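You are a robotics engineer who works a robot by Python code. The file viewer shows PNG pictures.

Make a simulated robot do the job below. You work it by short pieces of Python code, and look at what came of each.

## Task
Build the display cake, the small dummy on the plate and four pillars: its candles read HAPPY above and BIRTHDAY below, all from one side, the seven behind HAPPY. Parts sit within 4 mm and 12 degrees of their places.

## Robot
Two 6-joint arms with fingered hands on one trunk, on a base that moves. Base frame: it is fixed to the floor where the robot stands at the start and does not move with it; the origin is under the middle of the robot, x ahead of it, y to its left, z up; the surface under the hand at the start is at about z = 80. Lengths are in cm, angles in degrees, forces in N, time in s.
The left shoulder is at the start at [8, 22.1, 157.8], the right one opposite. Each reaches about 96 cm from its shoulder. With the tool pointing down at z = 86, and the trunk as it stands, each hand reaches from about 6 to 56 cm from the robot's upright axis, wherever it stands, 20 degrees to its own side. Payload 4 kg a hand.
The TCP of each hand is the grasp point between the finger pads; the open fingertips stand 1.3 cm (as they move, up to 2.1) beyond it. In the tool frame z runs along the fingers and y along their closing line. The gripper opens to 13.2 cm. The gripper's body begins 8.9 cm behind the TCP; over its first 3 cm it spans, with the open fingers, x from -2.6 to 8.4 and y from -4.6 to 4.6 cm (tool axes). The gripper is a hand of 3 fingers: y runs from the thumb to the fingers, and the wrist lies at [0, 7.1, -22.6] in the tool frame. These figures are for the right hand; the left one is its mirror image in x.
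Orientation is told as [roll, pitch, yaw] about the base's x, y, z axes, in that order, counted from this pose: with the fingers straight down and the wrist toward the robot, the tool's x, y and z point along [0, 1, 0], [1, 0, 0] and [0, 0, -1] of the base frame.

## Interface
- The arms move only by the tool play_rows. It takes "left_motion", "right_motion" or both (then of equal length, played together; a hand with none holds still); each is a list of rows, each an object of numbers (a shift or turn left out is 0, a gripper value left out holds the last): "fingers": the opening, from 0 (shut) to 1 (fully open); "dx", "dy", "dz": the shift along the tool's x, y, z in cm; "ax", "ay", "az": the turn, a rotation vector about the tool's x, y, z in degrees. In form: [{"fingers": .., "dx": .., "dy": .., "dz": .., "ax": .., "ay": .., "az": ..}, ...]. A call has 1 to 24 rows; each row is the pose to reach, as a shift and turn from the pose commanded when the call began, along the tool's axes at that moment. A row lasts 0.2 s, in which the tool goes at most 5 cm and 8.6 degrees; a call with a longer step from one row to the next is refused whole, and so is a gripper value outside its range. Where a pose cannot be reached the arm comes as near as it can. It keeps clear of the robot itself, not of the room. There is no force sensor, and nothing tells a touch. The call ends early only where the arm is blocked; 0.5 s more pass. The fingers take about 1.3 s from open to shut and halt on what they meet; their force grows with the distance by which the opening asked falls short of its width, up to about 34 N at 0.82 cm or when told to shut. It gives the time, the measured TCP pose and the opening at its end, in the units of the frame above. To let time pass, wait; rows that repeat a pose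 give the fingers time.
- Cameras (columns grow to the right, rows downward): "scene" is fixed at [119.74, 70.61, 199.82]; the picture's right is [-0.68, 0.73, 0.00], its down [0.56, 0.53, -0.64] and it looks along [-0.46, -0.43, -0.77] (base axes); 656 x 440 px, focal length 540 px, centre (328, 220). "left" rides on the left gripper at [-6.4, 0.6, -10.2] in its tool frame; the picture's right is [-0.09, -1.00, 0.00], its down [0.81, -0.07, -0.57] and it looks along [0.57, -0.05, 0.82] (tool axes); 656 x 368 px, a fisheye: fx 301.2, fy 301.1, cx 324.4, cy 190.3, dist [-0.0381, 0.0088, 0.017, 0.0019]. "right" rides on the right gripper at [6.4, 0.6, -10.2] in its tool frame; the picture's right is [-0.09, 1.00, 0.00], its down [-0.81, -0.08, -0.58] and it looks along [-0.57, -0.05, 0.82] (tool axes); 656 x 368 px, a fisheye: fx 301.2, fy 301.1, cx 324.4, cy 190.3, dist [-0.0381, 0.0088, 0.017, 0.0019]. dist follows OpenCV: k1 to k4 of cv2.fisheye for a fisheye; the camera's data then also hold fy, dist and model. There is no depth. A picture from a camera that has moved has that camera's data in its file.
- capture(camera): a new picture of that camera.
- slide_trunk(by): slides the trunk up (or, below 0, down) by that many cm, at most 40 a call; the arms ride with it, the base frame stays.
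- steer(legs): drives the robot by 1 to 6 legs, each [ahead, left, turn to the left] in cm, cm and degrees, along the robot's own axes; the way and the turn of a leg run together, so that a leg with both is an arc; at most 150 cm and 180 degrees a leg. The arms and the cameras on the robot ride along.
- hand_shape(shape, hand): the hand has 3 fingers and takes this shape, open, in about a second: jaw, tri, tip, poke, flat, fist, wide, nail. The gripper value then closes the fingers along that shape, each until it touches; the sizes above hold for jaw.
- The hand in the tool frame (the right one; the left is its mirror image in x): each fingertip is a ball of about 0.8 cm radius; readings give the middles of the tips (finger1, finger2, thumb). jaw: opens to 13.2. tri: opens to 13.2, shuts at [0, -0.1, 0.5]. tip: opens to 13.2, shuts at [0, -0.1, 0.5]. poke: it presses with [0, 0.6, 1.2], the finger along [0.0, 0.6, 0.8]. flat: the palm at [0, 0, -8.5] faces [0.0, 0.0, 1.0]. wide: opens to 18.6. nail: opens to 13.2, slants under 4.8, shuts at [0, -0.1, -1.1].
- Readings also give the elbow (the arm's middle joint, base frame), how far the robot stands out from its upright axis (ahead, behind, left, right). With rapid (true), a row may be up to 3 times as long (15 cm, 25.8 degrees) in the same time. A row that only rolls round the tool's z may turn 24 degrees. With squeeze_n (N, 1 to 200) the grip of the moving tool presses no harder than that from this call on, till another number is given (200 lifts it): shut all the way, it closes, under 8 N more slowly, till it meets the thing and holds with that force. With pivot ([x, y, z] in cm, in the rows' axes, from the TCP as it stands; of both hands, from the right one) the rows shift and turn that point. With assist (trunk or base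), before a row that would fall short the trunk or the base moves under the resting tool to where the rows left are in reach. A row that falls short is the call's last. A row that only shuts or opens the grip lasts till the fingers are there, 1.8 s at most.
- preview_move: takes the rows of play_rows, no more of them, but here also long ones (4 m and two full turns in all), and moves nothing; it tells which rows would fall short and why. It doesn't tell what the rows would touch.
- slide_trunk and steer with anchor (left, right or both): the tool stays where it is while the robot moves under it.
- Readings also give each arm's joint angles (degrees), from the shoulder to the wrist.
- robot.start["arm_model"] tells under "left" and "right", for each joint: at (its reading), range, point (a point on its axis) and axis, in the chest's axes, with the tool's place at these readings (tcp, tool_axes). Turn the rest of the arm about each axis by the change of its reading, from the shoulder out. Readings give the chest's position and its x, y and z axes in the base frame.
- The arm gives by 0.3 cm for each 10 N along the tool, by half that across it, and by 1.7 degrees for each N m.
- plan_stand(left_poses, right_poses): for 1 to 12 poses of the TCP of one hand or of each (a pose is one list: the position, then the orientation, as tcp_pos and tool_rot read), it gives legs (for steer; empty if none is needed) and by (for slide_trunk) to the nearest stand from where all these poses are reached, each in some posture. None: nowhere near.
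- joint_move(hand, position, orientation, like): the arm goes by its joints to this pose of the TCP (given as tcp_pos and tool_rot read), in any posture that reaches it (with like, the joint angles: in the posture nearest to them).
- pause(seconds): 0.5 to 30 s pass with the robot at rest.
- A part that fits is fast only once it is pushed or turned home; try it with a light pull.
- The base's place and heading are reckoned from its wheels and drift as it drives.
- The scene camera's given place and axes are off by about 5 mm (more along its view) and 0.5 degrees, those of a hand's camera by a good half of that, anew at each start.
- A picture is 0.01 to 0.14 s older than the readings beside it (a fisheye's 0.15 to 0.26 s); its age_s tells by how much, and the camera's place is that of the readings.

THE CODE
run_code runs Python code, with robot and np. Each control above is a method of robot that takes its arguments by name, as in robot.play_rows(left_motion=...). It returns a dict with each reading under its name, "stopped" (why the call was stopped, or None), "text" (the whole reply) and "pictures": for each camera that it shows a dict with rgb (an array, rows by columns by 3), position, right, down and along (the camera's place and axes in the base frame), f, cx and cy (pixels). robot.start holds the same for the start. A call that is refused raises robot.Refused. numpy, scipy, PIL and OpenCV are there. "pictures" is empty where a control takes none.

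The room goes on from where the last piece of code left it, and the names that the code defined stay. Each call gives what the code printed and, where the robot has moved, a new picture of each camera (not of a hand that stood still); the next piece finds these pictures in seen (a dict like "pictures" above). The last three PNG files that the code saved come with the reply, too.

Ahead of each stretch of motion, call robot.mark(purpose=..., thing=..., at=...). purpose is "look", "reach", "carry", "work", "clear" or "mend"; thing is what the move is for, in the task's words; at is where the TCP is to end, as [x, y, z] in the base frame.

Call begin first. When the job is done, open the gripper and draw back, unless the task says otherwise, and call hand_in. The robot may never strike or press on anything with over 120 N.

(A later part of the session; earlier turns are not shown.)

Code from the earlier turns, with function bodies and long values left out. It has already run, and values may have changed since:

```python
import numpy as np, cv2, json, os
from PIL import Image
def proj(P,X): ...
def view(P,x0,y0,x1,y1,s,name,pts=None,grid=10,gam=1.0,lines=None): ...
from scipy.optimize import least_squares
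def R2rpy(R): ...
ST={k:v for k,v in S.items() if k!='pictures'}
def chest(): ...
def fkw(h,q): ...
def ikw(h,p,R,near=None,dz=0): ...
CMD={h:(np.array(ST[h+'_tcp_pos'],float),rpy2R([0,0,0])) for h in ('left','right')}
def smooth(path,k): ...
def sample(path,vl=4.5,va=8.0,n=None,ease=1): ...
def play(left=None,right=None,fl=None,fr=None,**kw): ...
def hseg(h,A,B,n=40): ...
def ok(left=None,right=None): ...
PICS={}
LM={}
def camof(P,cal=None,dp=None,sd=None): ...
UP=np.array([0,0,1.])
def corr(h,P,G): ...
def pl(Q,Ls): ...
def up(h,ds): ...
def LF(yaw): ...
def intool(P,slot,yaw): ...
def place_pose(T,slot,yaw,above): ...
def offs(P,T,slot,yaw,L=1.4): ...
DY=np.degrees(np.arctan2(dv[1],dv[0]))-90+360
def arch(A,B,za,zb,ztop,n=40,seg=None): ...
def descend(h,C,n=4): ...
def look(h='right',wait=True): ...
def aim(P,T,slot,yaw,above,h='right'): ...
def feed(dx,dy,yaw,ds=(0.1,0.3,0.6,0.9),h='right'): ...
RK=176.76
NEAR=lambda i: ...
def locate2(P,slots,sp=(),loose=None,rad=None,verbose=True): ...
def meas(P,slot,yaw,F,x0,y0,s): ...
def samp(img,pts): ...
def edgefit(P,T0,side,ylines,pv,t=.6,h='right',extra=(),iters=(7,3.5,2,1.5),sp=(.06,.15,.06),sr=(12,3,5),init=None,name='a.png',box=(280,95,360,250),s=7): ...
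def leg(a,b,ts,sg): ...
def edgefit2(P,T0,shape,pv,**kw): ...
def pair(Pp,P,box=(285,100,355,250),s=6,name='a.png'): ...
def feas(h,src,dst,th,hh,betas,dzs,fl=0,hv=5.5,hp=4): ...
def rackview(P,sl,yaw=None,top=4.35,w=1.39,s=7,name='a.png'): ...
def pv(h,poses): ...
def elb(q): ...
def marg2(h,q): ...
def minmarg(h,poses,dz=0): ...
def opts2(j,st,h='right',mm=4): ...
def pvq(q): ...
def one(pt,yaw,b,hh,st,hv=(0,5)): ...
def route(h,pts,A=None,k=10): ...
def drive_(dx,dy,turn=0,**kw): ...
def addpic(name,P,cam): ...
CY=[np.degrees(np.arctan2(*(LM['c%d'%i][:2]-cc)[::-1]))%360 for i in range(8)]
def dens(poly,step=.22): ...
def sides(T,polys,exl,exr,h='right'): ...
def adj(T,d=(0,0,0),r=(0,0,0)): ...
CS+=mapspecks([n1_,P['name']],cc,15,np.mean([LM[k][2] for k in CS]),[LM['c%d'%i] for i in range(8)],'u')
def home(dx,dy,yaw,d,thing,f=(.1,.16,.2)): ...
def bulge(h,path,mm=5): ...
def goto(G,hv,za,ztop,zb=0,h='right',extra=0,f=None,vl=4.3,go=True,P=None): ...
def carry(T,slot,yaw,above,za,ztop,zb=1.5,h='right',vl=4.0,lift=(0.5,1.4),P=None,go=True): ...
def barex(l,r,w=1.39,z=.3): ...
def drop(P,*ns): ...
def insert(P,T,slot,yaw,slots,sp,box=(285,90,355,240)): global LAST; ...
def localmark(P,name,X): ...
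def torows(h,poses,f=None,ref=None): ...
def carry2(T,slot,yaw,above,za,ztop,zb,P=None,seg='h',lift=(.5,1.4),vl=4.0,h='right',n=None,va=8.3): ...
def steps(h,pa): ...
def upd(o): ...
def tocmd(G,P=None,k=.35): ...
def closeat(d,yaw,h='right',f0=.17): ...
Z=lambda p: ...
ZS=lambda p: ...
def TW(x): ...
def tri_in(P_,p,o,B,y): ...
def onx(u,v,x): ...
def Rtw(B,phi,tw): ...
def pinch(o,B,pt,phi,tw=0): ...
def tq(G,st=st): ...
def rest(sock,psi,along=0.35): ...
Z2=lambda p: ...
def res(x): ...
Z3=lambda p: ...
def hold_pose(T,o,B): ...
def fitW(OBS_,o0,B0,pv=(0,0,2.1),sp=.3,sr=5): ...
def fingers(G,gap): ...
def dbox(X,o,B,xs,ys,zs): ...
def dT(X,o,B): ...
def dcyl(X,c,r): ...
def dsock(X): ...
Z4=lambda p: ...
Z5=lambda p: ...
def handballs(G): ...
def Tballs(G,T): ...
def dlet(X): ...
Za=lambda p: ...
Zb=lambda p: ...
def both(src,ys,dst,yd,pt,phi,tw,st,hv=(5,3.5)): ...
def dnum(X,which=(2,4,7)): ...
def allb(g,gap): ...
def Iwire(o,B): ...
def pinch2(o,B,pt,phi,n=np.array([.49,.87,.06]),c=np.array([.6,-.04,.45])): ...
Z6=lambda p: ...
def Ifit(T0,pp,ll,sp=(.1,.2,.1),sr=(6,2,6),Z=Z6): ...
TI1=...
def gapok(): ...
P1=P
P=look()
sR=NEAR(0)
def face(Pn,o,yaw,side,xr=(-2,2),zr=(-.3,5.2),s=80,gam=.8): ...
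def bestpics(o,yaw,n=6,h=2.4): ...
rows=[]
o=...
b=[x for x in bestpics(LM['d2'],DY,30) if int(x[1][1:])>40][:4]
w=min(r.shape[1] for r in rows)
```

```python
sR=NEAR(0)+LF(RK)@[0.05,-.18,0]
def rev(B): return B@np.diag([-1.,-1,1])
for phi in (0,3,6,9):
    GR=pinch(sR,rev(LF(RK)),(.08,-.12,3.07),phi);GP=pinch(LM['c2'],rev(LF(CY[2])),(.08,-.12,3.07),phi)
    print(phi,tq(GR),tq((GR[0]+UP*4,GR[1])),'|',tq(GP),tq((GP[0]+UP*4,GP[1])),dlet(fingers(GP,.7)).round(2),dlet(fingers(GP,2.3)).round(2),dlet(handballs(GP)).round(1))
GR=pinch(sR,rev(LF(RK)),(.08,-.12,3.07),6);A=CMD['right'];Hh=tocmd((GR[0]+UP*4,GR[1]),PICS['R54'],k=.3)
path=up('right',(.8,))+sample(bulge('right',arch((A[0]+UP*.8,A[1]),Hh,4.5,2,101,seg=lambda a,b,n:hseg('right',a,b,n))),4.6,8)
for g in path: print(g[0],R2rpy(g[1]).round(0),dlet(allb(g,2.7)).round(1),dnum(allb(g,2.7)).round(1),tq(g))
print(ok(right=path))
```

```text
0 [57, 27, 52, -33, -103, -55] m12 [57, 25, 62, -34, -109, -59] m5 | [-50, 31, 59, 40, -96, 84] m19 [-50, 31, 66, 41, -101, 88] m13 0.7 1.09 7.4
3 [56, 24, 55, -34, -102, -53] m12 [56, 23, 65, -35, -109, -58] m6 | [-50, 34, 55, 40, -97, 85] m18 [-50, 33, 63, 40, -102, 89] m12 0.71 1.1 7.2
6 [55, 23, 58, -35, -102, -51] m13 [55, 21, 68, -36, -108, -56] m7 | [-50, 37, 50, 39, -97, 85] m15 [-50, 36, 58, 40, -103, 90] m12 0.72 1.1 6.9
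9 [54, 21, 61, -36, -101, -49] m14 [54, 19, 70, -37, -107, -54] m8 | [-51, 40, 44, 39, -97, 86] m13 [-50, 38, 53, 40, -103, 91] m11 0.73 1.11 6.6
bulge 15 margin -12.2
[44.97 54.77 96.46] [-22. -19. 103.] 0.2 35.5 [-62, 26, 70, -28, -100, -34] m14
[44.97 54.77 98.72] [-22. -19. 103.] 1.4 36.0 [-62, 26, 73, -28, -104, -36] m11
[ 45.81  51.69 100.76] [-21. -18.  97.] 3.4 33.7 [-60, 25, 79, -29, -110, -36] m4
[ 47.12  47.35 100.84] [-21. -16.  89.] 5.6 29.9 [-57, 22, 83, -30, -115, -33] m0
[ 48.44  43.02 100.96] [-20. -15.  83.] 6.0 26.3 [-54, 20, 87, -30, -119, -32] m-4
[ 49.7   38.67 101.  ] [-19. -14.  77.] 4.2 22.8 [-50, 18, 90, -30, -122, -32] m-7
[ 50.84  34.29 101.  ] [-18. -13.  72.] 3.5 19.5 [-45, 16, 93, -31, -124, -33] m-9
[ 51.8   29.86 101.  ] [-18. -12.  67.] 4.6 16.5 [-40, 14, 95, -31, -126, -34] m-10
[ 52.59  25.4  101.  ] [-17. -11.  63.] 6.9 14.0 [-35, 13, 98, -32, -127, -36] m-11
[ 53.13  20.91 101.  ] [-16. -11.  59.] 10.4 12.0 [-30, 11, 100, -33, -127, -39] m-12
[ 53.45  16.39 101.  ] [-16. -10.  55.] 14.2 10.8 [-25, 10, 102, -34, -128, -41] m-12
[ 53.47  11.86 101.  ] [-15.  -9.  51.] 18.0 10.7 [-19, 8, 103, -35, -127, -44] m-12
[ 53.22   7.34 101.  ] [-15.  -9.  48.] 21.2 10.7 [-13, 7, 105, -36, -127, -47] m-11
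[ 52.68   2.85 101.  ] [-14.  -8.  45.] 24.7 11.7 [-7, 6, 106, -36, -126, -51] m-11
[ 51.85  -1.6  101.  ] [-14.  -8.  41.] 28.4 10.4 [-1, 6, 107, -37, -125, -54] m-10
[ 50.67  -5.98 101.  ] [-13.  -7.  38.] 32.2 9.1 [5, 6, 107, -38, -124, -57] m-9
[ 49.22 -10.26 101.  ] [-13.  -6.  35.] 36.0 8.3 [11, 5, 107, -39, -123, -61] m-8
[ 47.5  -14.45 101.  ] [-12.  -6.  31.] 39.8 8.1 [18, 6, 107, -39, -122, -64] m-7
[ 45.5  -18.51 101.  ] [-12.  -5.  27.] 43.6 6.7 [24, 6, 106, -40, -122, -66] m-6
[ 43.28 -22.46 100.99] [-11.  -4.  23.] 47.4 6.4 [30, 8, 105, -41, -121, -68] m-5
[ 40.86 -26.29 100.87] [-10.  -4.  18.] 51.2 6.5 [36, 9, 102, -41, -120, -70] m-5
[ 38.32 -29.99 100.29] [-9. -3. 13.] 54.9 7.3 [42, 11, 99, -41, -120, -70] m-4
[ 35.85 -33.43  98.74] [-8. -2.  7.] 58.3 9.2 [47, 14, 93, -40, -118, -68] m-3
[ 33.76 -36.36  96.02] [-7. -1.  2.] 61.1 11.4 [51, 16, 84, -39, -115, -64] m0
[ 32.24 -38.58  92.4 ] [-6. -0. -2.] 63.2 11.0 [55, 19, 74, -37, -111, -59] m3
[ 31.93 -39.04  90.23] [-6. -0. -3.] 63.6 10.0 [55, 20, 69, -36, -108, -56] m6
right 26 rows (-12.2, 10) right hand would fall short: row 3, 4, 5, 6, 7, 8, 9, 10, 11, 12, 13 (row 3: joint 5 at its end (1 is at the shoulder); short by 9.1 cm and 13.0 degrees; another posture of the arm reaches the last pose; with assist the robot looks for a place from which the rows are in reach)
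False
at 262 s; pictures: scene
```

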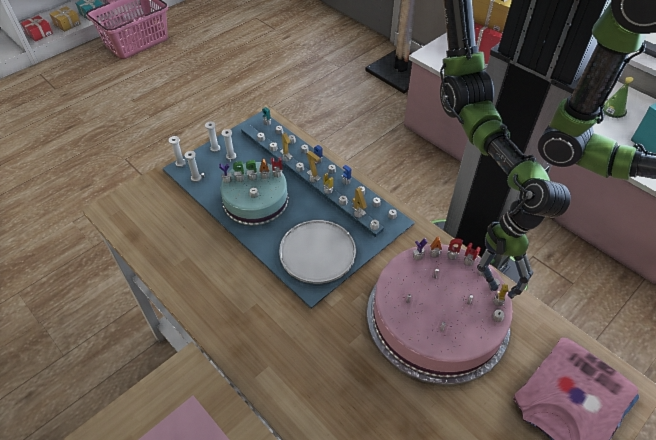

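```python
def wpath(h,pos,A,B,relief=0,hold=(0,0)):
    "follow the positions with the wrist's three joints blended from A's to B's; the first and last few cm keep the end orientations"
    qa=ikw(h,*A);qb=ikw(h,*B);P0=np.array(pos);d=np.r_[0,np.cumsum(np.linalg.norm(np.diff(P0[:,:2],axis=0),axis=1))];t=d/d[-1];q=qa.copy();out=[]
    qa_=ikw(h,P0[np.argmax(d>.3)],A[1]);qb_=ikw(h,P0[np.argmax(d>d[-1]-.3)],B[1])
    for p,s,dd in zip(P0,t,d):
        if dd<=.3: out.append((p,A[1]));continue
        if dd>=d[-1]-.3: out.append((p,B[1]));continue
        w=qa_[3:]+(qb_[3:]-qa_[3:])*s;w[1]+=relief*np.sin(np.pi*s)
        r=least_squares(lambda x:fkw(h,np.r_[x,w])[0]-p,q[:3]);q=np.r_[r.x,w];out.append((p,fkw(h,q)[1]))
    return out
def wroute(h,A,B,za,zb,ztop,bul=0,relief=0):
    pos=np.array([p for p,_ in arch(A,(B[0],A[1]),za,zb,ztop,n=60)]);d=np.r_[0,np.cumsum(np.linalg.norm(np.diff(pos[:,:2],axis=0),axis=1))];t=d/d[-1]
    sh=chest()[0][:2]+[7.5,-22.2 if h=='right' else 22.2];e=pos[:,:2]-sh;pos[:,:2]+=e/np.linalg.norm(e,axis=1)[:,None]*(bul*np.sin(np.pi*t))[:,None]
    return smooth(wpath(h,pos,A,B,relief),2)
path=up('right',(.8,))+sample(wroute('right',(A[0]+UP*.8,A[1]),Hh,4.5,2,101,bul=7),4.7,8)
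for g in path: print(g[0],R2rpy(g[1]).round(0),dlet(allb(g,2.7)).round(1),dnum(allb(g,2.7)).round(1),tq(g))
print(ok(right=path),steps('right',path))
```

```text
[44.97 54.77 96.46] [-22. -19. 103.] 0.2 35.5 [-62, 26, 70, -28, -100, -34] m14
[44.97 54.74 98.74] [-22. -19. 103.] 1.4 36.0 [-62, 26, 73, -28, -104, -36] m11
[ 44.98  51.33 100.75] [-24. -21. 103.] 3.5 33.0 [-61, 20, 85, -29, -107, -39] m8
[ 45.05  46.77 100.79] [-26. -22. 101.] 4.4 28.6 [-58, 14, 94, -30, -107, -40] m8
[ 45.2   42.22 100.91] [-27. -22.  99.] 4.1 24.4 [-55, 8, 102, -30, -107, -40] m8
[ 45.38  37.66 100.99] [-27. -22.  97.] 2.8 20.3 [-52, 3, 108, -30, -107, -41] m7
[ 45.57  33.11 101.  ] [-28. -22.  93.] 3.3 16.4 [-48, -1, 113, -31, -107, -42] m7
[ 45.75  28.55 101.  ] [-27. -22.  89.] 4.5 13.0 [-44, -5, 117, -31, -108, -43] m7
[ 45.87  24.   101.  ] [-27. -21.  85.] 7.2 10.2 [-39, -9, 120, -31, -108, -44] m7
[ 45.9   19.44 101.  ] [-27. -20.  80.] 10.9 7.9 [-33, -11, 123, -32, -108, -45] m7
[ 45.81  14.88 101.  ] [-27. -20.  74.] 15.0 6.3 [-27, -13, 125, -32, -108, -46] m6
[ 45.55  10.33 101.  ] [-26. -19.  68.] 19.0 6.2 [-20, -15, 126, -33, -108, -47] m6
[ 45.1    5.79 101.  ] [-26. -18.  62.] 23.2 6.9 [-13, -16, 127, -33, -108, -47] m6
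[ 44.44   1.28 101.  ] [-25. -18.  55.] 27.5 7.8 [-6, -17, 128, -33, -108, -49] m6
[ 43.57  -3.19 101.  ] [-25. -17.  48.] 31.7 6.2 [2, -16, 128, -34, -109, -50] m6
[ 42.49  -7.62 101.  ] [-25. -17.  41.] 34.9 6.0 [10, -16, 127, -34, -109, -51] m6
[ 41.22 -12.   101.  ] [-25. -16.  34.] 38.1 6.4 [17, -14, 126, -34, -109, -52] m6
[ 39.82 -16.33 101.  ] [-25. -16.  27.] 41.5 6.4 [25, -12, 124, -35, -109, -53] m6
[ 38.32 -20.64 100.98] [-25. -15.  20.] 45.1 6.6 [32, -10, 122, -35, -109, -54] m5
[ 36.77 -24.92 100.73] [-24. -15.  14.] 48.9 6.4 [38, -6, 118, -35, -109, -55] m5
[ 35.26 -29.11  99.79] [-22. -13.   8.] 52.7 7.0 [44, -2, 112, -36, -110, -56] m5
[ 33.9  -32.99  97.86] [-19. -10.   3.] 56.5 9.2 [49, 4, 103, -36, -110, -56] m5
[ 32.8  -36.31  95.1 ] [-14.  -6.  -1.] 60.1 11.1 [53, 10, 91, -37, -110, -57] m4
[ 32.12 -38.44  92.28] [-8. -2. -3.] 62.9 10.7 [55, 18, 76, -37, -110, -58] m4
[ 31.93 -39.04  90.23] [-6. -0. -3.] 63.6 10.0 [55, 20, 69, -36, -108, -56] m6
right 25 rows (4.6, 22) every row is in reach
True (np.float64(4.558650618237177), np.float64(7.747674474483552))
at 262 s; pictures: scene
```

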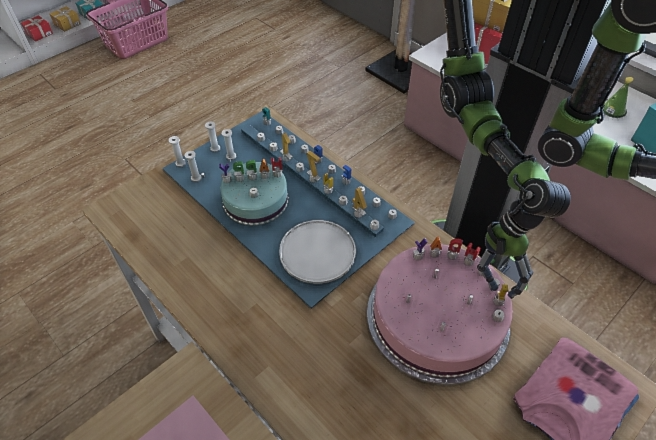

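```python
path=up('right',(.8,))+sample(wroute('right',(A[0]+UP*.8,A[1]),Hh,4.5,2,101,bul=7,relief=2),4.9,8.4,n=23)
print(steps('right',path))
robot.mark(purpose='reach',thing='R candle',at=[float(x) for x in GR[0]])
if ok(right=path):
    play(right=path,fr=.22)
    P=look();LAST=P
    VW=rackview(P,sR)
    Q=camof(P);print([proj(Q,LM[n]) for n in ('f0','f1','n1')])
```

```text
(np.float64(4.770015752379997), np.float64(8.162055029826728))
right 24 rows (4.8, 22) every row is in reach
right t 268.6 at [ 31.3  -39.25  90.59] [-6.4, -0.3, -3.4] err [-0.63 -0.21  0.36] [-0.21 -0.19 -0.17] gap 3.07 q [  56.   20.   70.  -36. -109.  -57.] chest [2.9, 27.24, 150.72]
view origin 277 43 7
[array([460.06,   2.66]), array([ 459.53, -109.73]), array([318.68,   0.91])]
at 269 s; pictures: scene, right, a.png
```

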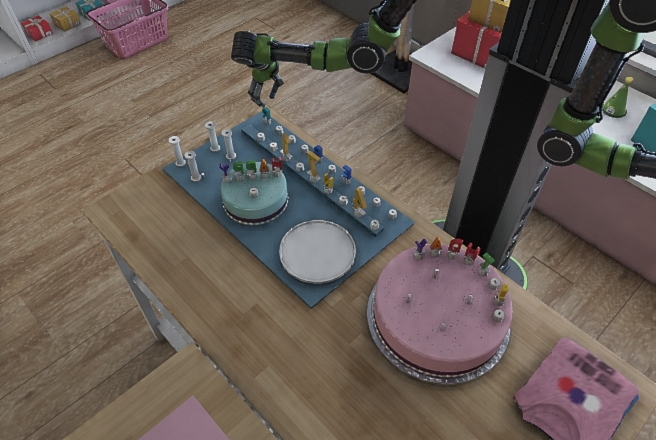

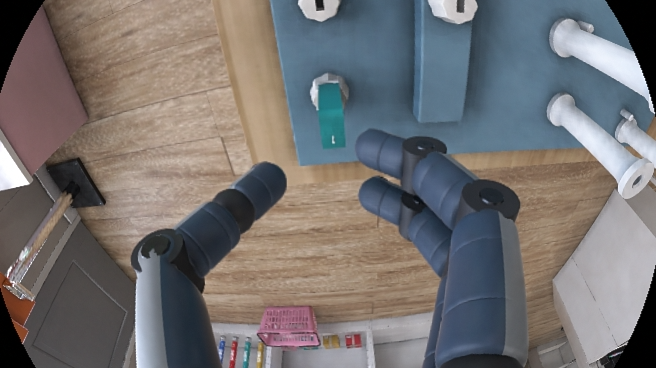

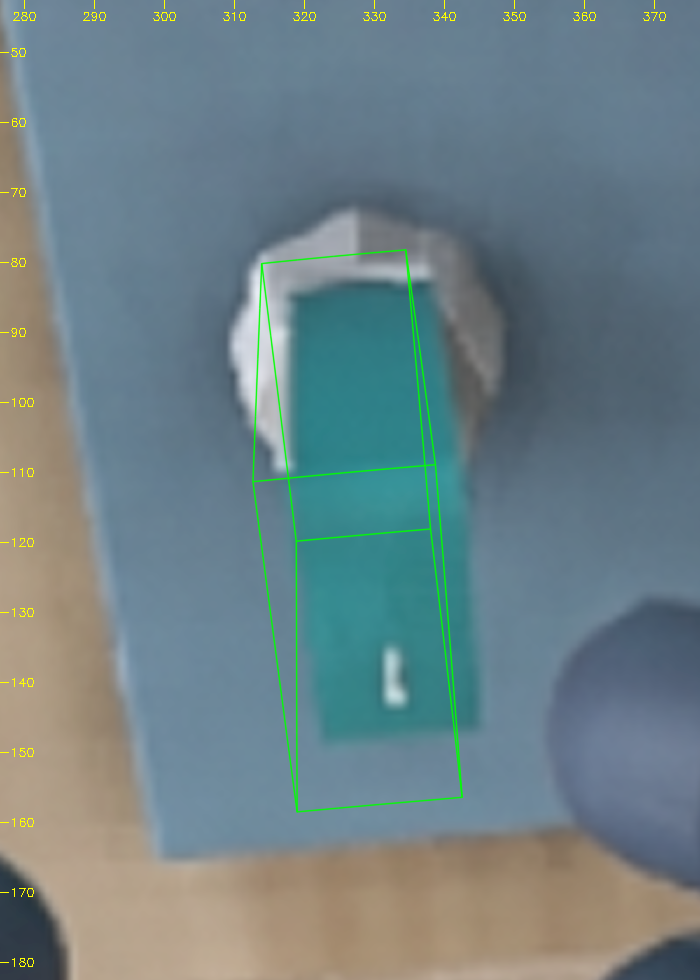

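```python
m=meas(P,sR,RK,{'nbL':((290,297),.45),'nbR':((433,284),.45),'ntL':((298,500),4.2),'ntR':((470,485),4.2),'ftL':((323,744),4.05),'ftR':((480,730),4.05),'wick':((393,652),4.38)},*VW)
d=np.array([(m['nbL'][0]+m['nbR'][0])/2+1.39,np.mean([v[1] for v in m.values()]),0]);print(d)
sR2=sR+LF(RK)@d;BRv=rev(LF(RK))
GR=pinch(sR2,BRv,(.08,-.12,3.07),6);C=tocmd(GR,P,k=.6);print(C[0]-CMD['right'][0])
play(right=descend('right',C)[:5],fr=[.22,.22,.2,.19,.18])
P=look();LAST=P
T0=intool(P,sR2,RK+180)
Rpoly=[[(1.39,.7),(1.39,4.05),(1.25,4.3),(1.0,4.37),(0,4.37),(-.6,4.25)]];Rl=[(1.39,.47,1),(-.95,4.05,-1)]
T1=edgefit(P,T0,sides(T0,Rpoly,[],[]),Rl,(0,0,3),t=.603,sp=(.15,.25,.1),sr=(1,1,2),iters=(5,3,1.5,1.5))
tipsR=np.array([[1.2,1.05,.5],[-1.2,1.05,.5],[0,-1.15,.37]])
print([(T1[1].T@(t-T1[0])).round(2) for t in tipsR],[(T0[1].T@(t-T0[0])).round(2) for t in tipsR])
```

```text
nbL [-1.21 -0.39  0.45]
nbR [-1.21  0.82  0.45]
ntL [-1.14 -0.34  4.2 ]
ntR [-1.13  0.85  4.2 ]
ftL [ 1.01 -0.38  4.05]
ftR [1.   0.8  4.05]
wick [0.06 0.21 4.38]
[0.18 0.23 0.  ]
[ 0.54 -0.15 -4.26]
right t 271.1 at [ 32.09 -39.08  86.07] [-5.8, 0.1, -3.5] err [-0.38  0.12  0.1 ] [ 0.1  -0.13 -0.45] gap 2.49 q [  55.   23.   58.  -35. -102.  -51.] chest [2.91, 27.22, 150.72]
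fit [ 0.07  0.11 -0.06 -0.28  0.17  0.44 -0.57 -0.74] tip sd [0.06 0.01 0.03] used 64 / 64 side res [ 0.  -0.3  0.  -0.4  0.1 -0.   0.   0.1 -0.2  0.1  0.   0.2  0.1  0.2  0.   0.2 -0.1 -0.  -0.1  0.1  0.4  0.1  0.1  0.2  0.   0.1 -0.1  0.1  0.2  0.1  0.
  0.1  0.1  0.1  0.  -0.  -0.  -0.  -0.   0.  -0.  -0.2  0.2 -0.3 -0.3 -0.4 -0.2 -0.4  0.   0.2 -0.1  0.1]
[array([ 1.41, -1.22,  2.76]), array([-0.98, -1.19,  3.  ]), array([0.26, 0.99, 3.03])] [array([ 1.49, -1.1 ,  2.71]), array([-0.9 , -1.09,  2.95]), array([0.32, 1.11, 2.97])]
at 272 s; pictures: scene, right, a.png
```

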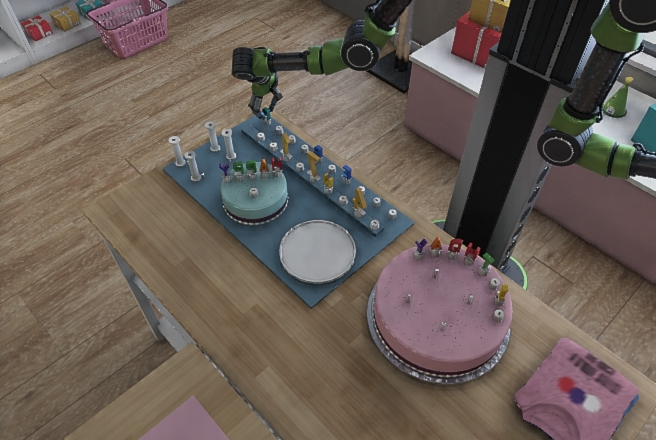

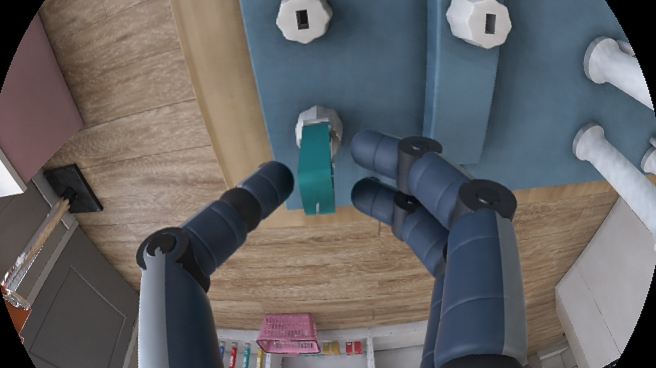

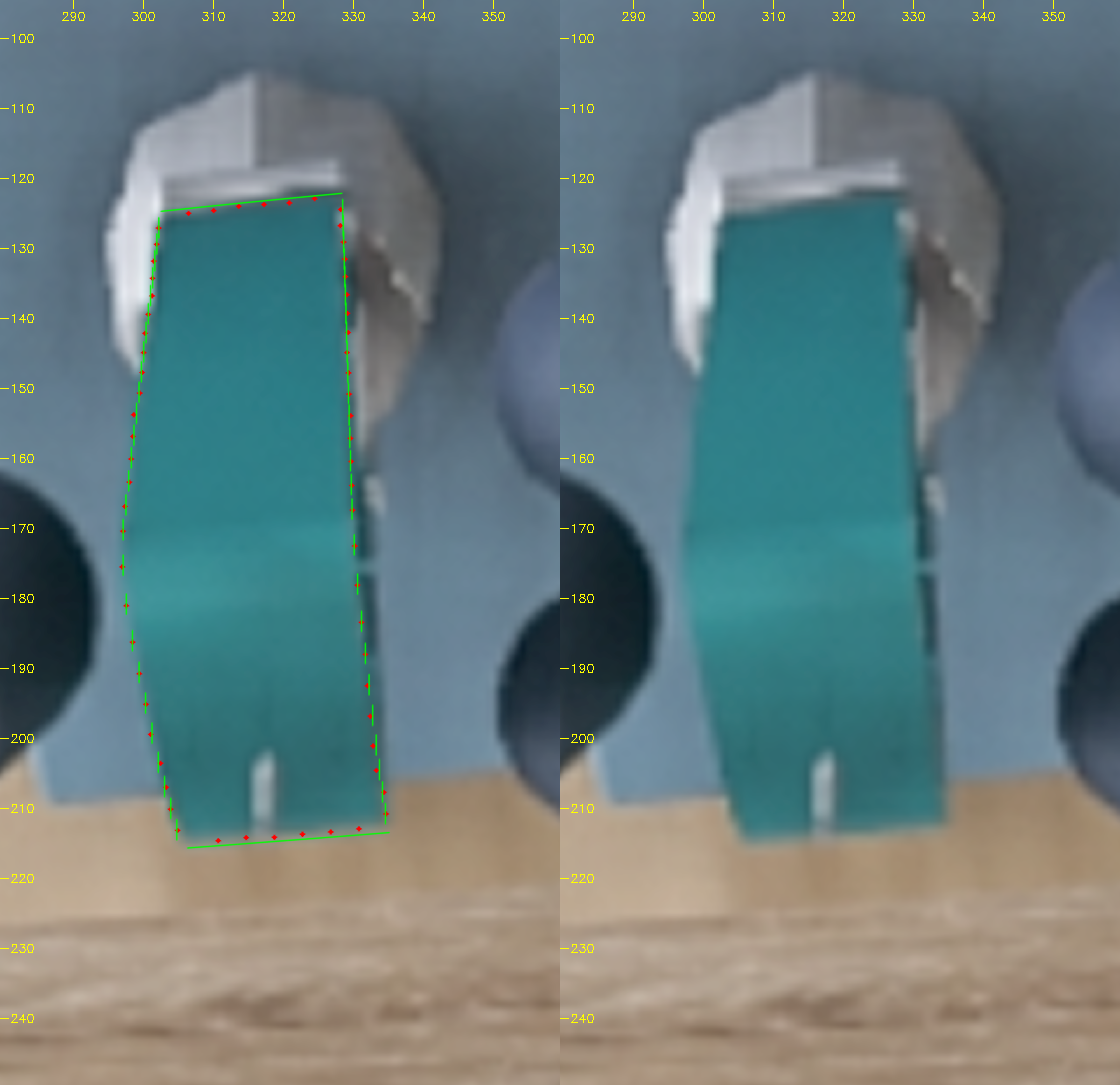

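```python
closeat([-.22,-.02,.05],RK+180,f0=.17)
PG=look()
shpR=(sides(T1,Rpoly,[(160,200)],[(134,166),(183,212)]),Rl)
TRr=edgefit(PG,(T1[0]-T1[1]@[-.2,-.02,.05],T1[1]),*shpR,(0,0,3),t=.603,sp=(.1,.15,.07),sr=(3,1.5,4),iters=(4,2.5,1.5,1.5))
print([(TRr[1].T@(t-TRr[0])).round(2) for t in PG['tips']])
```

```text
right t 273.7 at [ 32.05 -39.29  86.  ] [-5.8, 0.1, -3.5] err [-0.43  0.13 -0.02] [ 0.1  -0.13 -0.45] gap 0.57 q [  55.   23.   58.  -35. -102.  -51.] chest [2.92, 27.22, 150.72]
[[1.19, 1.06, 0.55], [-1.26, 1.16, 0.61], [-0.02, -1.21, 0.4]]
fit [-0.03 -0.08 -0.07  0.67  0.6  -0.83  0.   -0.06] tip sd [0.07 0.02 0.05] used 35 / 36 side res [ 0.2 -0.1  0.1  0.  -0.1  0.  -0.1 -0.2 -0.1 -0.1  0.1 -0.  -0.3 -0.4 -0.   0.2 -0.   0.1 -0.1 -0.1  0.2  0.2  0.  -0.2]
[array([ 1.24, -1.15,  2.86]), array([-1.2 , -1.26,  3.01]), array([0.05, 1.12, 3.1 ])]
at 274 s; pictures: scene, right, a.png
```

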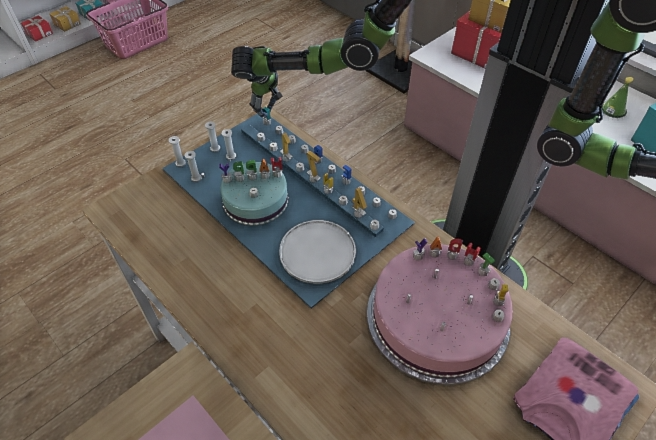

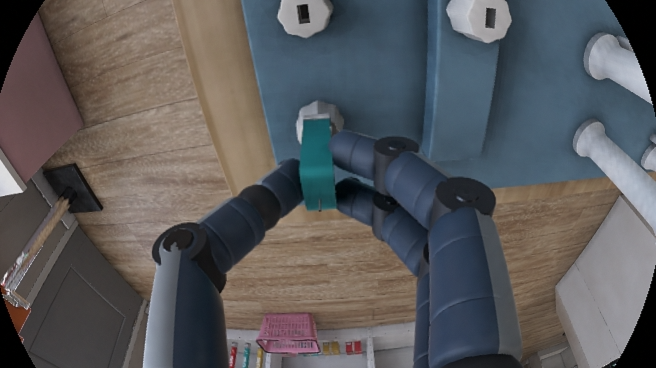

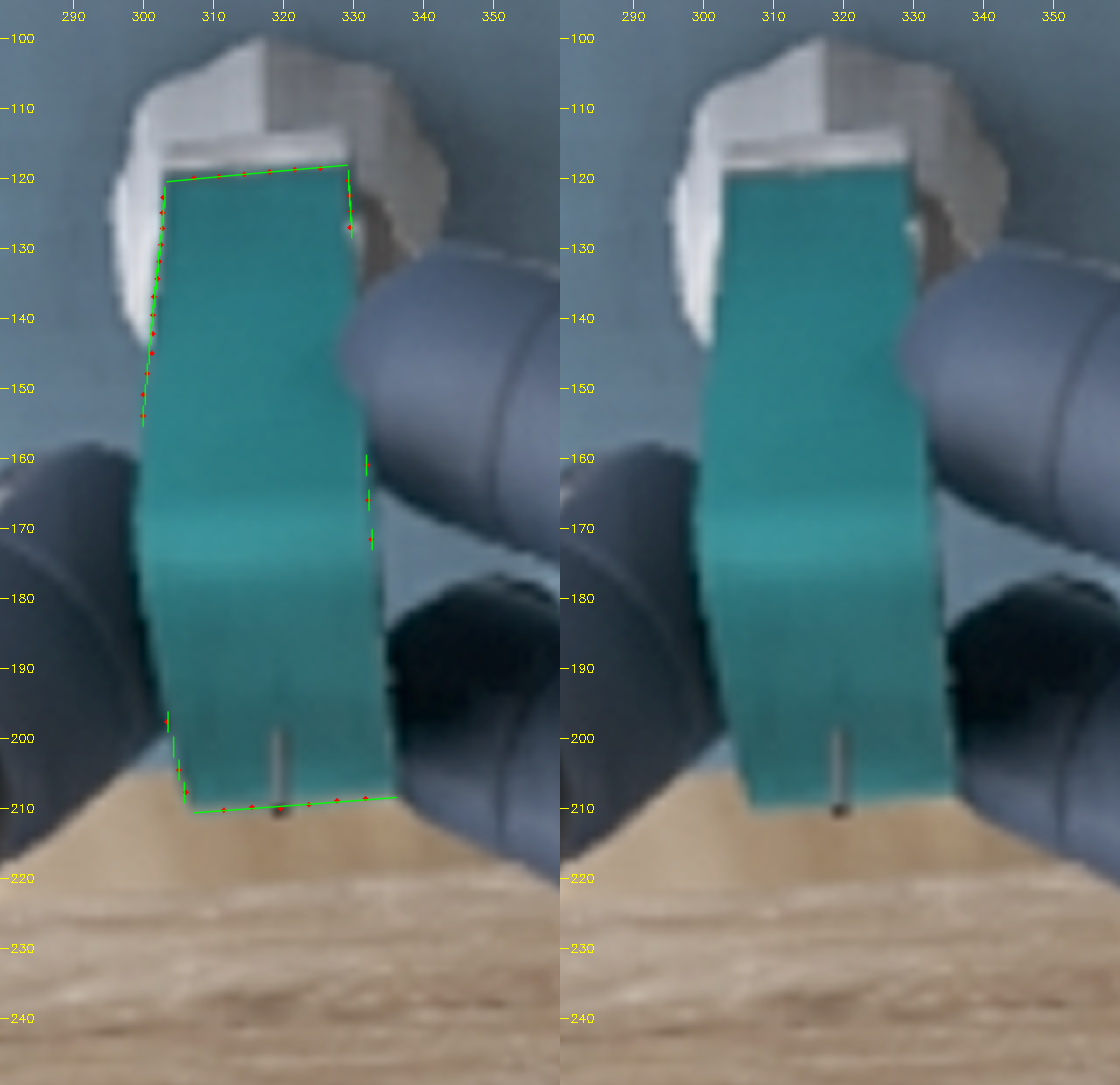

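```python
def Lballs(G,T):
    L=[(0,0,-1.2,.35),(0,0,-.5,.35)]+[(x,0,z,.75) for x in (-.9,.9) for z in (.5,2.2,3.9)]
    return np.array([np.r_[G[0]+G[1]@(T[0]+T[1]@l[:3]),l[3]] for l in L])
YR=CY[2]+180
A=CMD['right'];Hh=tocmd(place_pose(TRr,LM['c2'],YR,6.0),PICS['R86'],k=.3)
print(tq(Hh),tq((Hh[0]+UP,Hh[1])))
path=up('right',(.5,1.4))+sample(wroute('right',(A[0]+UP*1.4,A[1]),Hh,3.2,.3,103.5,bul=4,relief=6),4.8,8.3)
for g in path: print(g[0],R2rpy(g[1]).round(0),dlet(np.r_[allb(g,.6),Lballs(g,TRr)]).round(1),dnum(np.r_[allb(g,.6),Lballs(g,TRr)]).round(1),Lballs(g,TRr)[0,2].round(1),tq(g))
print(ok(right=path),steps('right',path))
```

```text
[-51, 34, 64, 41, -106, 92] m9 [-51, 35, 65, 41, -107, 93] m8
[ 32.48 -39.42  86.52] [-6.  0. -3.] 63.8 8.4 81.8 [55, 23, 58, -35, -102, -52] m12
[ 32.48 -39.42  87.42] [-6.  0. -3.] 63.8 8.7 82.7 [55, 23, 60, -35, -104, -53] m11
[ 32.53 -39.13  89.8 ] [-6. -0. -3.] 63.6 9.6 85.1 [55, 21, 67, -36, -107, -55] m7
[ 32.83 -37.53  93.24] [-12.  -6.  -4.] 61.4 10.1 88.6 [54, 14, 83, -35, -110, -54] m5
[ 33.2  -35.66  95.88] [-17. -12.  -4.] 59.0 10.8 91.4 [52, 7, 96, -33, -109, -51] m5
[ 33.72 -33.05  98.72] [-23. -18.  -3.] 56.1 10.2 94.5 [50, 1, 108, -31, -109, -47] m6
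[ 34.49 -29.37 101.42] [-26. -26.  -2.] 52.6 8.3 97.4 [47, -6, 119, -28, -108, -41] m7
[ 35.45 -24.97 103.01] [-27. -32.  -2.] 48.6 6.9 99.3 [43, -13, 126, -24, -106, -33] m8
[ 36.49 -20.32 103.46] [-26. -37.  -3.] 44.4 6.4 99.9 [37, -18, 131, -20, -105, -26] m9
[ 37.53 -15.64 103.5 ] [-22. -41.  -4.] 40.5 6.6 100.1 [31, -23, 134, -16, -104, -18] m1
[ 38.52 -10.95 103.5 ] [-17. -44.  -6.] 36.7 6.6 100.1 [23, -26, 136, -12, -104, -10] m-5
[ 39.42  -6.24 103.5 ] [-11. -46.  -8.] 33.1 6.6 100.2 [15, -28, 138, -8, -103, -2] m-3
[ 40.18  -1.5  103.5 ] [ -5. -47. -11.] 29.7 7.9 100.2 [7, -29, 138, -4, -102, 6] m8
[ 40.78   3.25 103.5 ] [  2. -47. -14.] 26.6 8.0 100.2 [-2, -29, 139, 0, -102, 13] m8
[ 41.2    8.03 103.5 ] [  9. -46. -18.] 23.7 6.8 100.2 [-10, -28, 138, 4, -102, 21] m8
[ 41.46  12.82 103.5 ] [ 15. -44. -21.] 18.9 6.9 100.2 [-17, -26, 137, 8, -102, 29] m10
[ 41.59  17.61 103.5 ] [ 20. -40. -23.] 14.4 8.5 100.1 [-24, -23, 135, 12, -102, 37] m11
[ 41.63  22.41 103.5 ] [ 24. -36. -25.] 10.0 11.9 100.1 [-30, -19, 132, 16, -102, 45] m12
[ 41.61  27.21 103.5 ] [ 26. -31. -27.] 5.9 16.0 99.9 [-35, -14, 129, 20, -102, 53] m12
[ 41.58  32.   103.49] [ 26. -26. -28.] 3.3 20.0 99.7 [-40, -8, 124, 24, -103, 60] m12
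[ 41.55  36.79 103.37] [ 24. -20. -28.] 2.9 24.1 99.4 [-43, -1, 117, 28, -104, 68] m11
[ 41.55  41.56 102.93] [ 20. -14. -29.] 3.1 28.1 98.7 [-46, 7, 108, 32, -104, 76] m10
[ 41.59  45.67 102.32] [ 14.  -8. -30.] 2.4 31.7 97.9 [-48, 15, 97, 35, -105, 83] m9
[ 41.64  48.79 101.77] [  7.  -4. -30.] 1.2 34.6 97.1 [-49, 23, 85, 38, -106, 88] m9
[ 41.69  50.96 101.32] [ -1.  -1. -31.] 1.5 36.7 96.6 [-50, 30, 72, 40, -106, 91] m8
[ 41.72  51.89 100.97] [ -5.  -0. -32.] 1.8 37.6 96.3 [-51, 34, 64, 41, -106, 92] m9
right 26 rows (-3.6, 10) right hand would fall short: row 6, 7, 8, 9, 10, 11, 12, 13 (row 6: the arm would meet the robot's body; short by 8.8 cm and 9.0 degrees; another posture of the arm reaches the last pose; with assist the robot looks for a place from which the rows are in reach)
False (np.float64(4.795706610628352), np.float64(8.289990342206139))
at 274 s; pictures: scene
```

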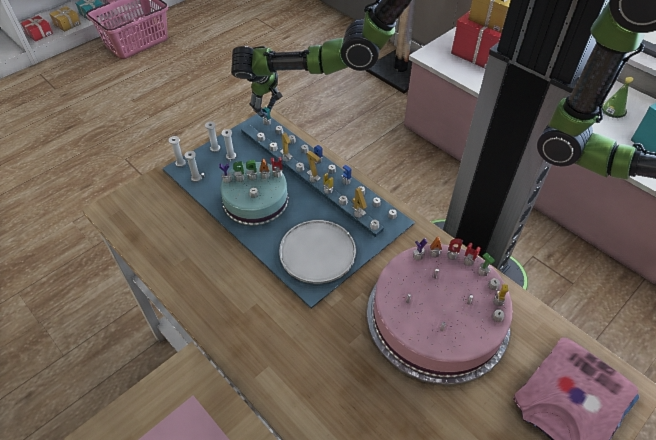

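```python
for bul,rel in ((9,4),(11,3),(13,2)):
    W=wroute('right',(A[0]+UP*1.4,A[1]),Hh,3.2,.3,103.5,bul=bul,relief=rel)
    path=up('right',(.5,1.4))+sample(W,4.9,8.4)
    print(bul,len(path),min(dlet(np.r_[allb(g,.6),Lballs(g,TRr)]) for g in path).round(1),min(dnum(np.r_[allb(g,.6),Lballs(g,TRr)]) for g in path).round(1),ok(right=path),steps('right',path))
```

```text
right 26 rows (4.6, 3) every row is in reach
9 26 1.6 6.4 True (np.float64(4.8658033846847095), np.float64(8.339310946953647))
right 26 rows (4.6, 3) every row is in reach
11 26 1.6 6.6 True (np.float64(4.898974806950374), np.float64(8.395256375177107))
right 27 rows (4.6, 3) every row is in reach
13 27 1.6 6.9 True (np.float64(4.732972940271887), np.float64(8.11200633793231))
at 274 s; pictures: scene
```

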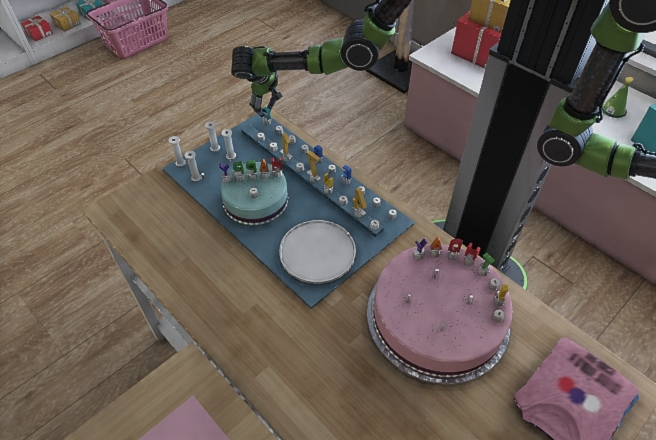

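```python
robot.mark(purpose='carry',thing='R candle',at=[float(x) for x in place_pose(TRr,LM['c2'],YR,0)[0]])
play(right=up('right',(.5,1.4,2.4,2.9)))
if ST['right_finger_gap']>.3:
    A=CMD['right'];path=sample(wroute('right',A,Hh,1.8,.3,103.5,bul=10,relief=3.5),4.9,8.4,n=24);print(steps('right',path))
    if ok(right=path):
        play(right=path)
        P=look();locate2(P,['c2'],CS,.3);LAST=P
        TR5=edgefit(P,TRr,*shpR,(0,0,3),t=.603,sp=(.05,.15,.05),sr=(10,2,5),iters=(5,3,1.5,1.5))
        offs(P,TR5,LM['c2'],YR)
```

```text
right t 275.4 at [ 31.99 -39.23  89.14] [-5.8, 0.1, -3.5] err [-0.49  0.19  0.22] [ 0.1  -0.13 -0.45] gap 0.56 q [  55.   21.   66.  -36. -107.  -55.] chest [2.91, 27.23, 150.72]
(np.float64(4.816629598719642), np.float64(8.25187172978731))
right 24 rows (4.6, 1) every row is in reach
right t 281.4 at [ 41.6   52.18 101.18] [-4.9, -0.4, -32.0] err [-0.12  0.29  0.21] [-0.09 -0.17 -0.01] gap 0.55 q [ -51.   34.   65.   40. -106.   93.] chest [2.99, 27.48, 150.68]
R90 specks 28 marks 29 rms 0.19 DP [ 0.16  0.05 -0.09  0.04  0.31 -0.2 ] sd [0.05 0.04 0.05]
fit [-0.02 -0.   -0.08  3.37 -0.05 -0.35  0.39  0.26] tip sd [0.08 0.02 0.04] used 36 / 36 side res [ 0.3 -0.   0.  -0.3  0.  -0.3  0.  -0.  -0.1 -0.4 -0.3 -0.1 -0.  -0.1 -0.1 -0.  -0.  -0.1 -0.1 -0.3 -0.2  0.   0.   0. ]
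base [0.03 0.31 6.17] tip [0.03 0.4  4.77] turn [ 3.6  -0.02 -0.44]
at 282 s; pictures: scene, right, a.png
```

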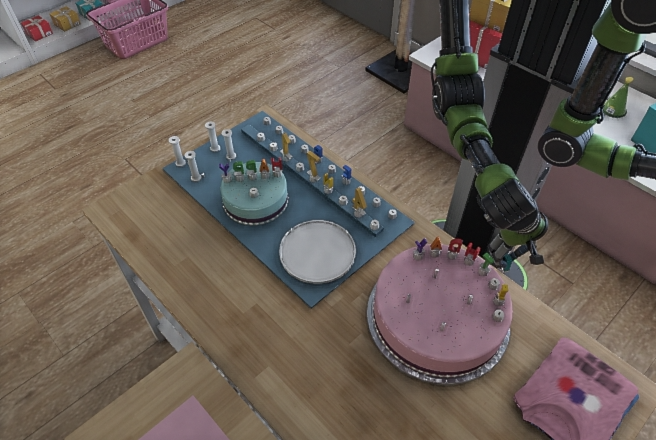

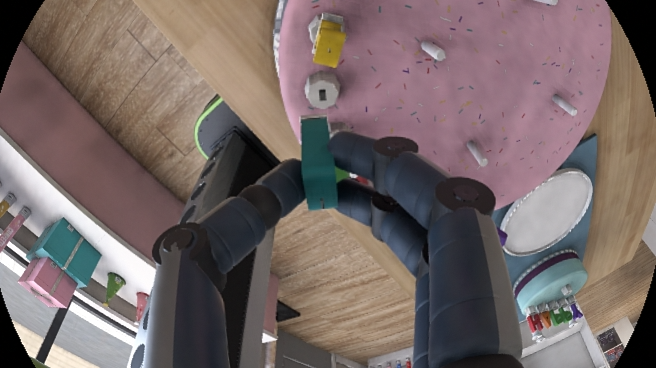

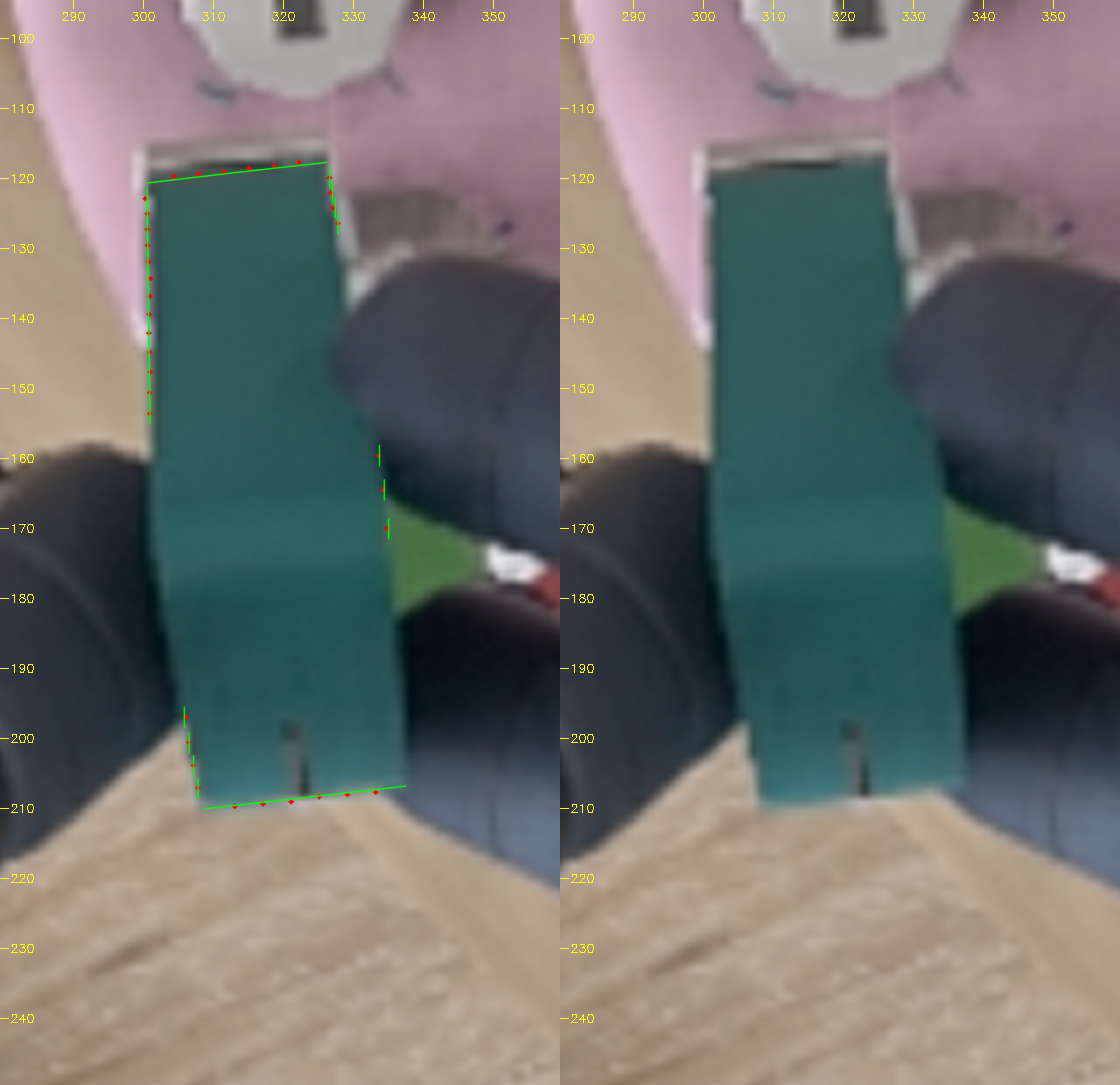

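```python
def insert2(P,T,slot,yaw,sp,refit,box=(285,90,355,240),pos=None):
    global LAST
    X=LM[slot] if pos is None else pos
    Cs=[corr('right',P,place_pose(T,X,yaw,ab)) for ab in (2.05,0)]
    if not ok(right=Cs): return P,None,T
    aim(P,T,X,yaw,2.05)
    P1=look();locate2(P1,[],sp,.12);LAST=P1
    if not gapok(): return P1,None,T
    T=refit(P1,T);o,M=offs(P1,T,X,yaw);tip=o+M@[0,0,-1.5]
    if np.abs(tip[:2]).max()>.3 or abs(o[2]-2.05)>.35: print('too far off, stopping');pair(P,P1,box,6);return P1,None,T
    feed(-.65*tip[0],-.65*tip[1],yaw,np.array([0.05,.25,.55,.85,1.12])*(o[2]-.92)/1.12)
    P2=look();locate2(P2,[],sp,.12);LAST=P2;gapok();T2=refit(P2,T);o,M=offs(P2,T2,X,yaw)
    Image.fromarray(np.hstack([view(x,*box,6,None,gam=.8) for x in (P,P1,P2)])).save('a.png');return P2,o,T2
rfR=lambda P_,T:edgefit(P_,T,*shpR,(0,0,3),t=.603,sp=(.04,.1,.04),sr=(5,1,3),iters=(3,1.5,1.5),name=None)
P,o,TR6=insert2(P,TR5,'c2',YR,CS,rfR)
```

```text
right 2 rows (14.6, 0) every row is in reach
move [ 0.06 -0.07 -4.11] [-1.94 -3.04  0.44]
right t 283.1 at [41.63 52.   96.88] [-5.0, -3.9, -32.1] err [-0.14  0.18  0.02] [-0.08 -0.06 -0.56] gap 0.68 q [ -52.   34.   59.   36. -100.   89.] chest [2.98, 27.48, 150.68]
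R91 specks 27 marks 27 rms 0.15 DP [ 0.12  0.02 -0.08  0.06  0.1  -0.05] sd [0.03 0.02 0.04]
pinch span 2.58
fit [-0.03  0.04 -0.01 -0.79  0.15 -0.73  0.13  0.4 ] tip sd [0.06 0.02 0.03] used 36 / 36 side res [-0.1 -0.5  0.1 -0.2 -0.1  0.1 -0.1  0.   0.1 -0.   0.1 -0.1 -0.2 -0.  -0.  -0.2 -0.   0.3 -0.3 -0.3  0.2 -0.1 -0.1 -0.1]
base [ 0.01 -0.08  1.87] tip [ 0.01 -0.1   0.47] turn [-0.94 -0.04 -0.98]
right t 284.9 at [41.77 51.91 96.15] [-5.0, -3.9, -32.1] err [0.06 0.07 0.24] [-0.08 -0.06 -0.56] gap 0.69 q [-52.  34.  58.  36. -99.  88.] chest [2.98, 27.48, 150.69]
  res R92 u18 [0.57 3.7 ]
R92 specks 26 marks 26 rms 0.08 DP [ 0.1   0.1  -0.11  0.08  0.04 -0.  ] sd [0.03 0.02 0.04]
pinch span 2.57
fit [-0.03 -0.   -0.    0.03  0.49  0.39 -0.02  0.3 ] tip sd [0.06 0.02 0.03] used 36 / 36 side res [ 0.2 -0.5 -0.1 -0.5 -0.5  0.  -0.3  0.  -0.4 -0.2 -0.   0.1  0.3  0.1 -0.  -0.  -0.   0.  -0.1  0.   0.   0.  -0.1  0. ]
base [-0.04 -0.07  1.09] tip [-0.05 -0.09 -0.31] turn [-0.88  0.51 -0.59]
at 285 s; pictures: scene, right, a.png
```

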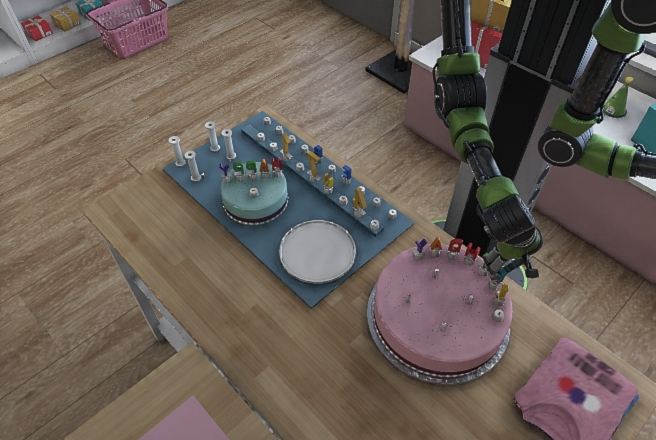

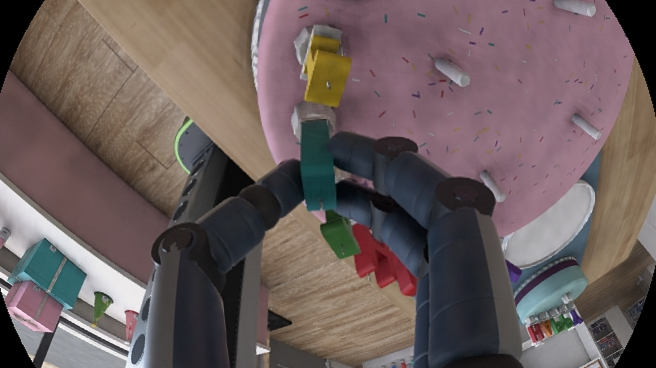

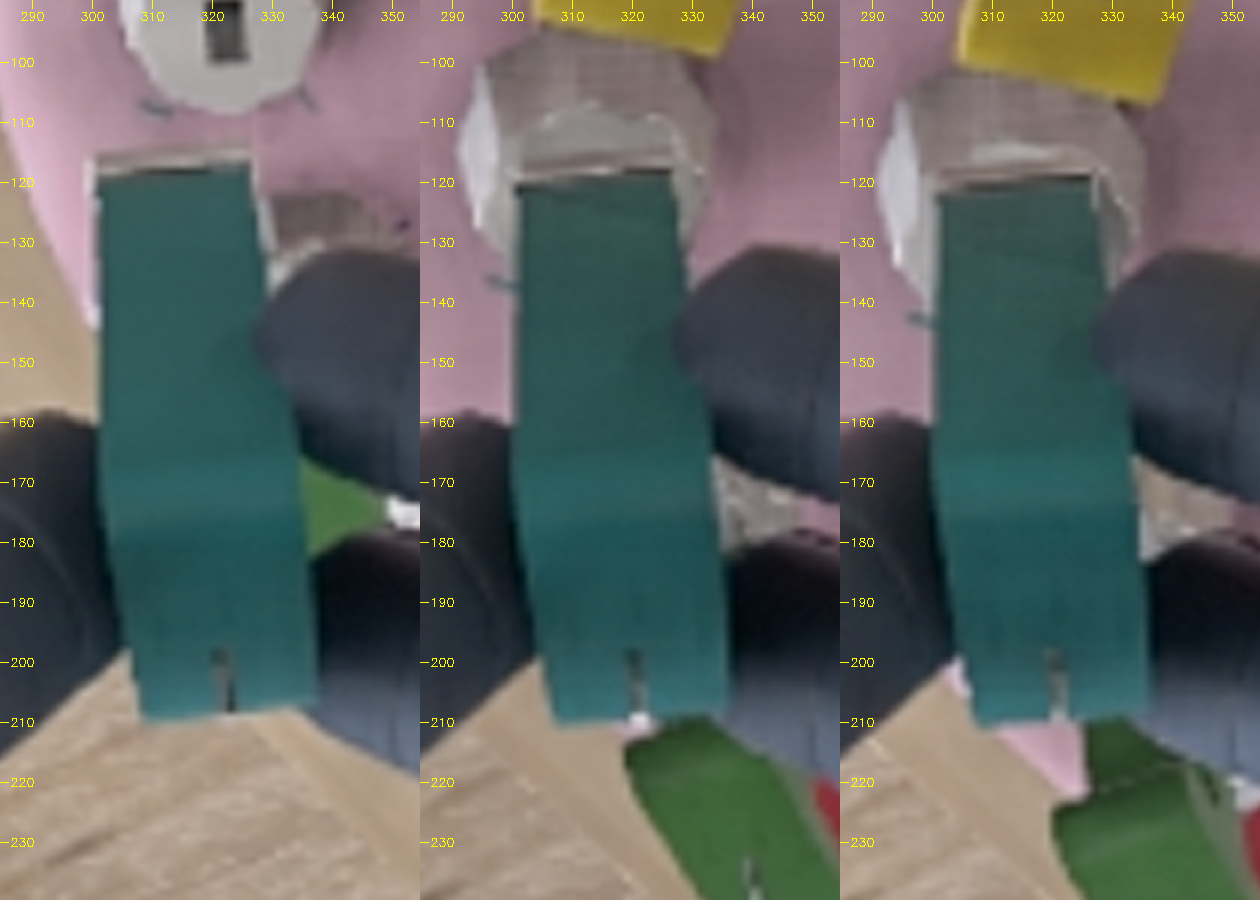

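```python
P1=P
feed(.02,.06,YR,(.15,.32,.45))
P=look();locate2(P,[],CS,.12);LAST=P;TR7=rfR(P,TR6);o,M=offs(P,TR7,LM['c2'],YR)
pair(P1,P,(285,90,355,240),6)
```

```text
right t 286.3 at [41.55 52.08 95.7 ] [-5.0, -3.9, -32.1] err [-0.12  0.19  0.24] [-0.08 -0.06 -0.56] gap 0.5 q [-52.  34.  57.  36. -99.  88.] chest [2.97, 27.47, 150.68]
R93 specks 26 marks 26 rms 0.14 DP [ 0.12  0.12 -0.15  0.08  0.08 -0.02] sd [0.03 0.02 0.03]
fit [-0.    0.04 -0.03 -0.76  0.27  0.17  0.16  0.05] tip sd [0.06 0.02 0.03] used 36 / 36 side res [-0.1 -0.4 -0.1 -0.4 -0.1 -0.2 -0.3 -0.  -0.1 -0.2 -0.2  0.1 -0.1  0.3  0.3  0.1 -0.1  0.1 -0.  -0.   0.1 -0.1 -0.2  0. ]
base [-0.06  0.04  0.55] tip [-0.08 -0.   -0.85] turn [-1.68  0.73 -0.43]
at 287 s; pictures: scene, right, a.png
```

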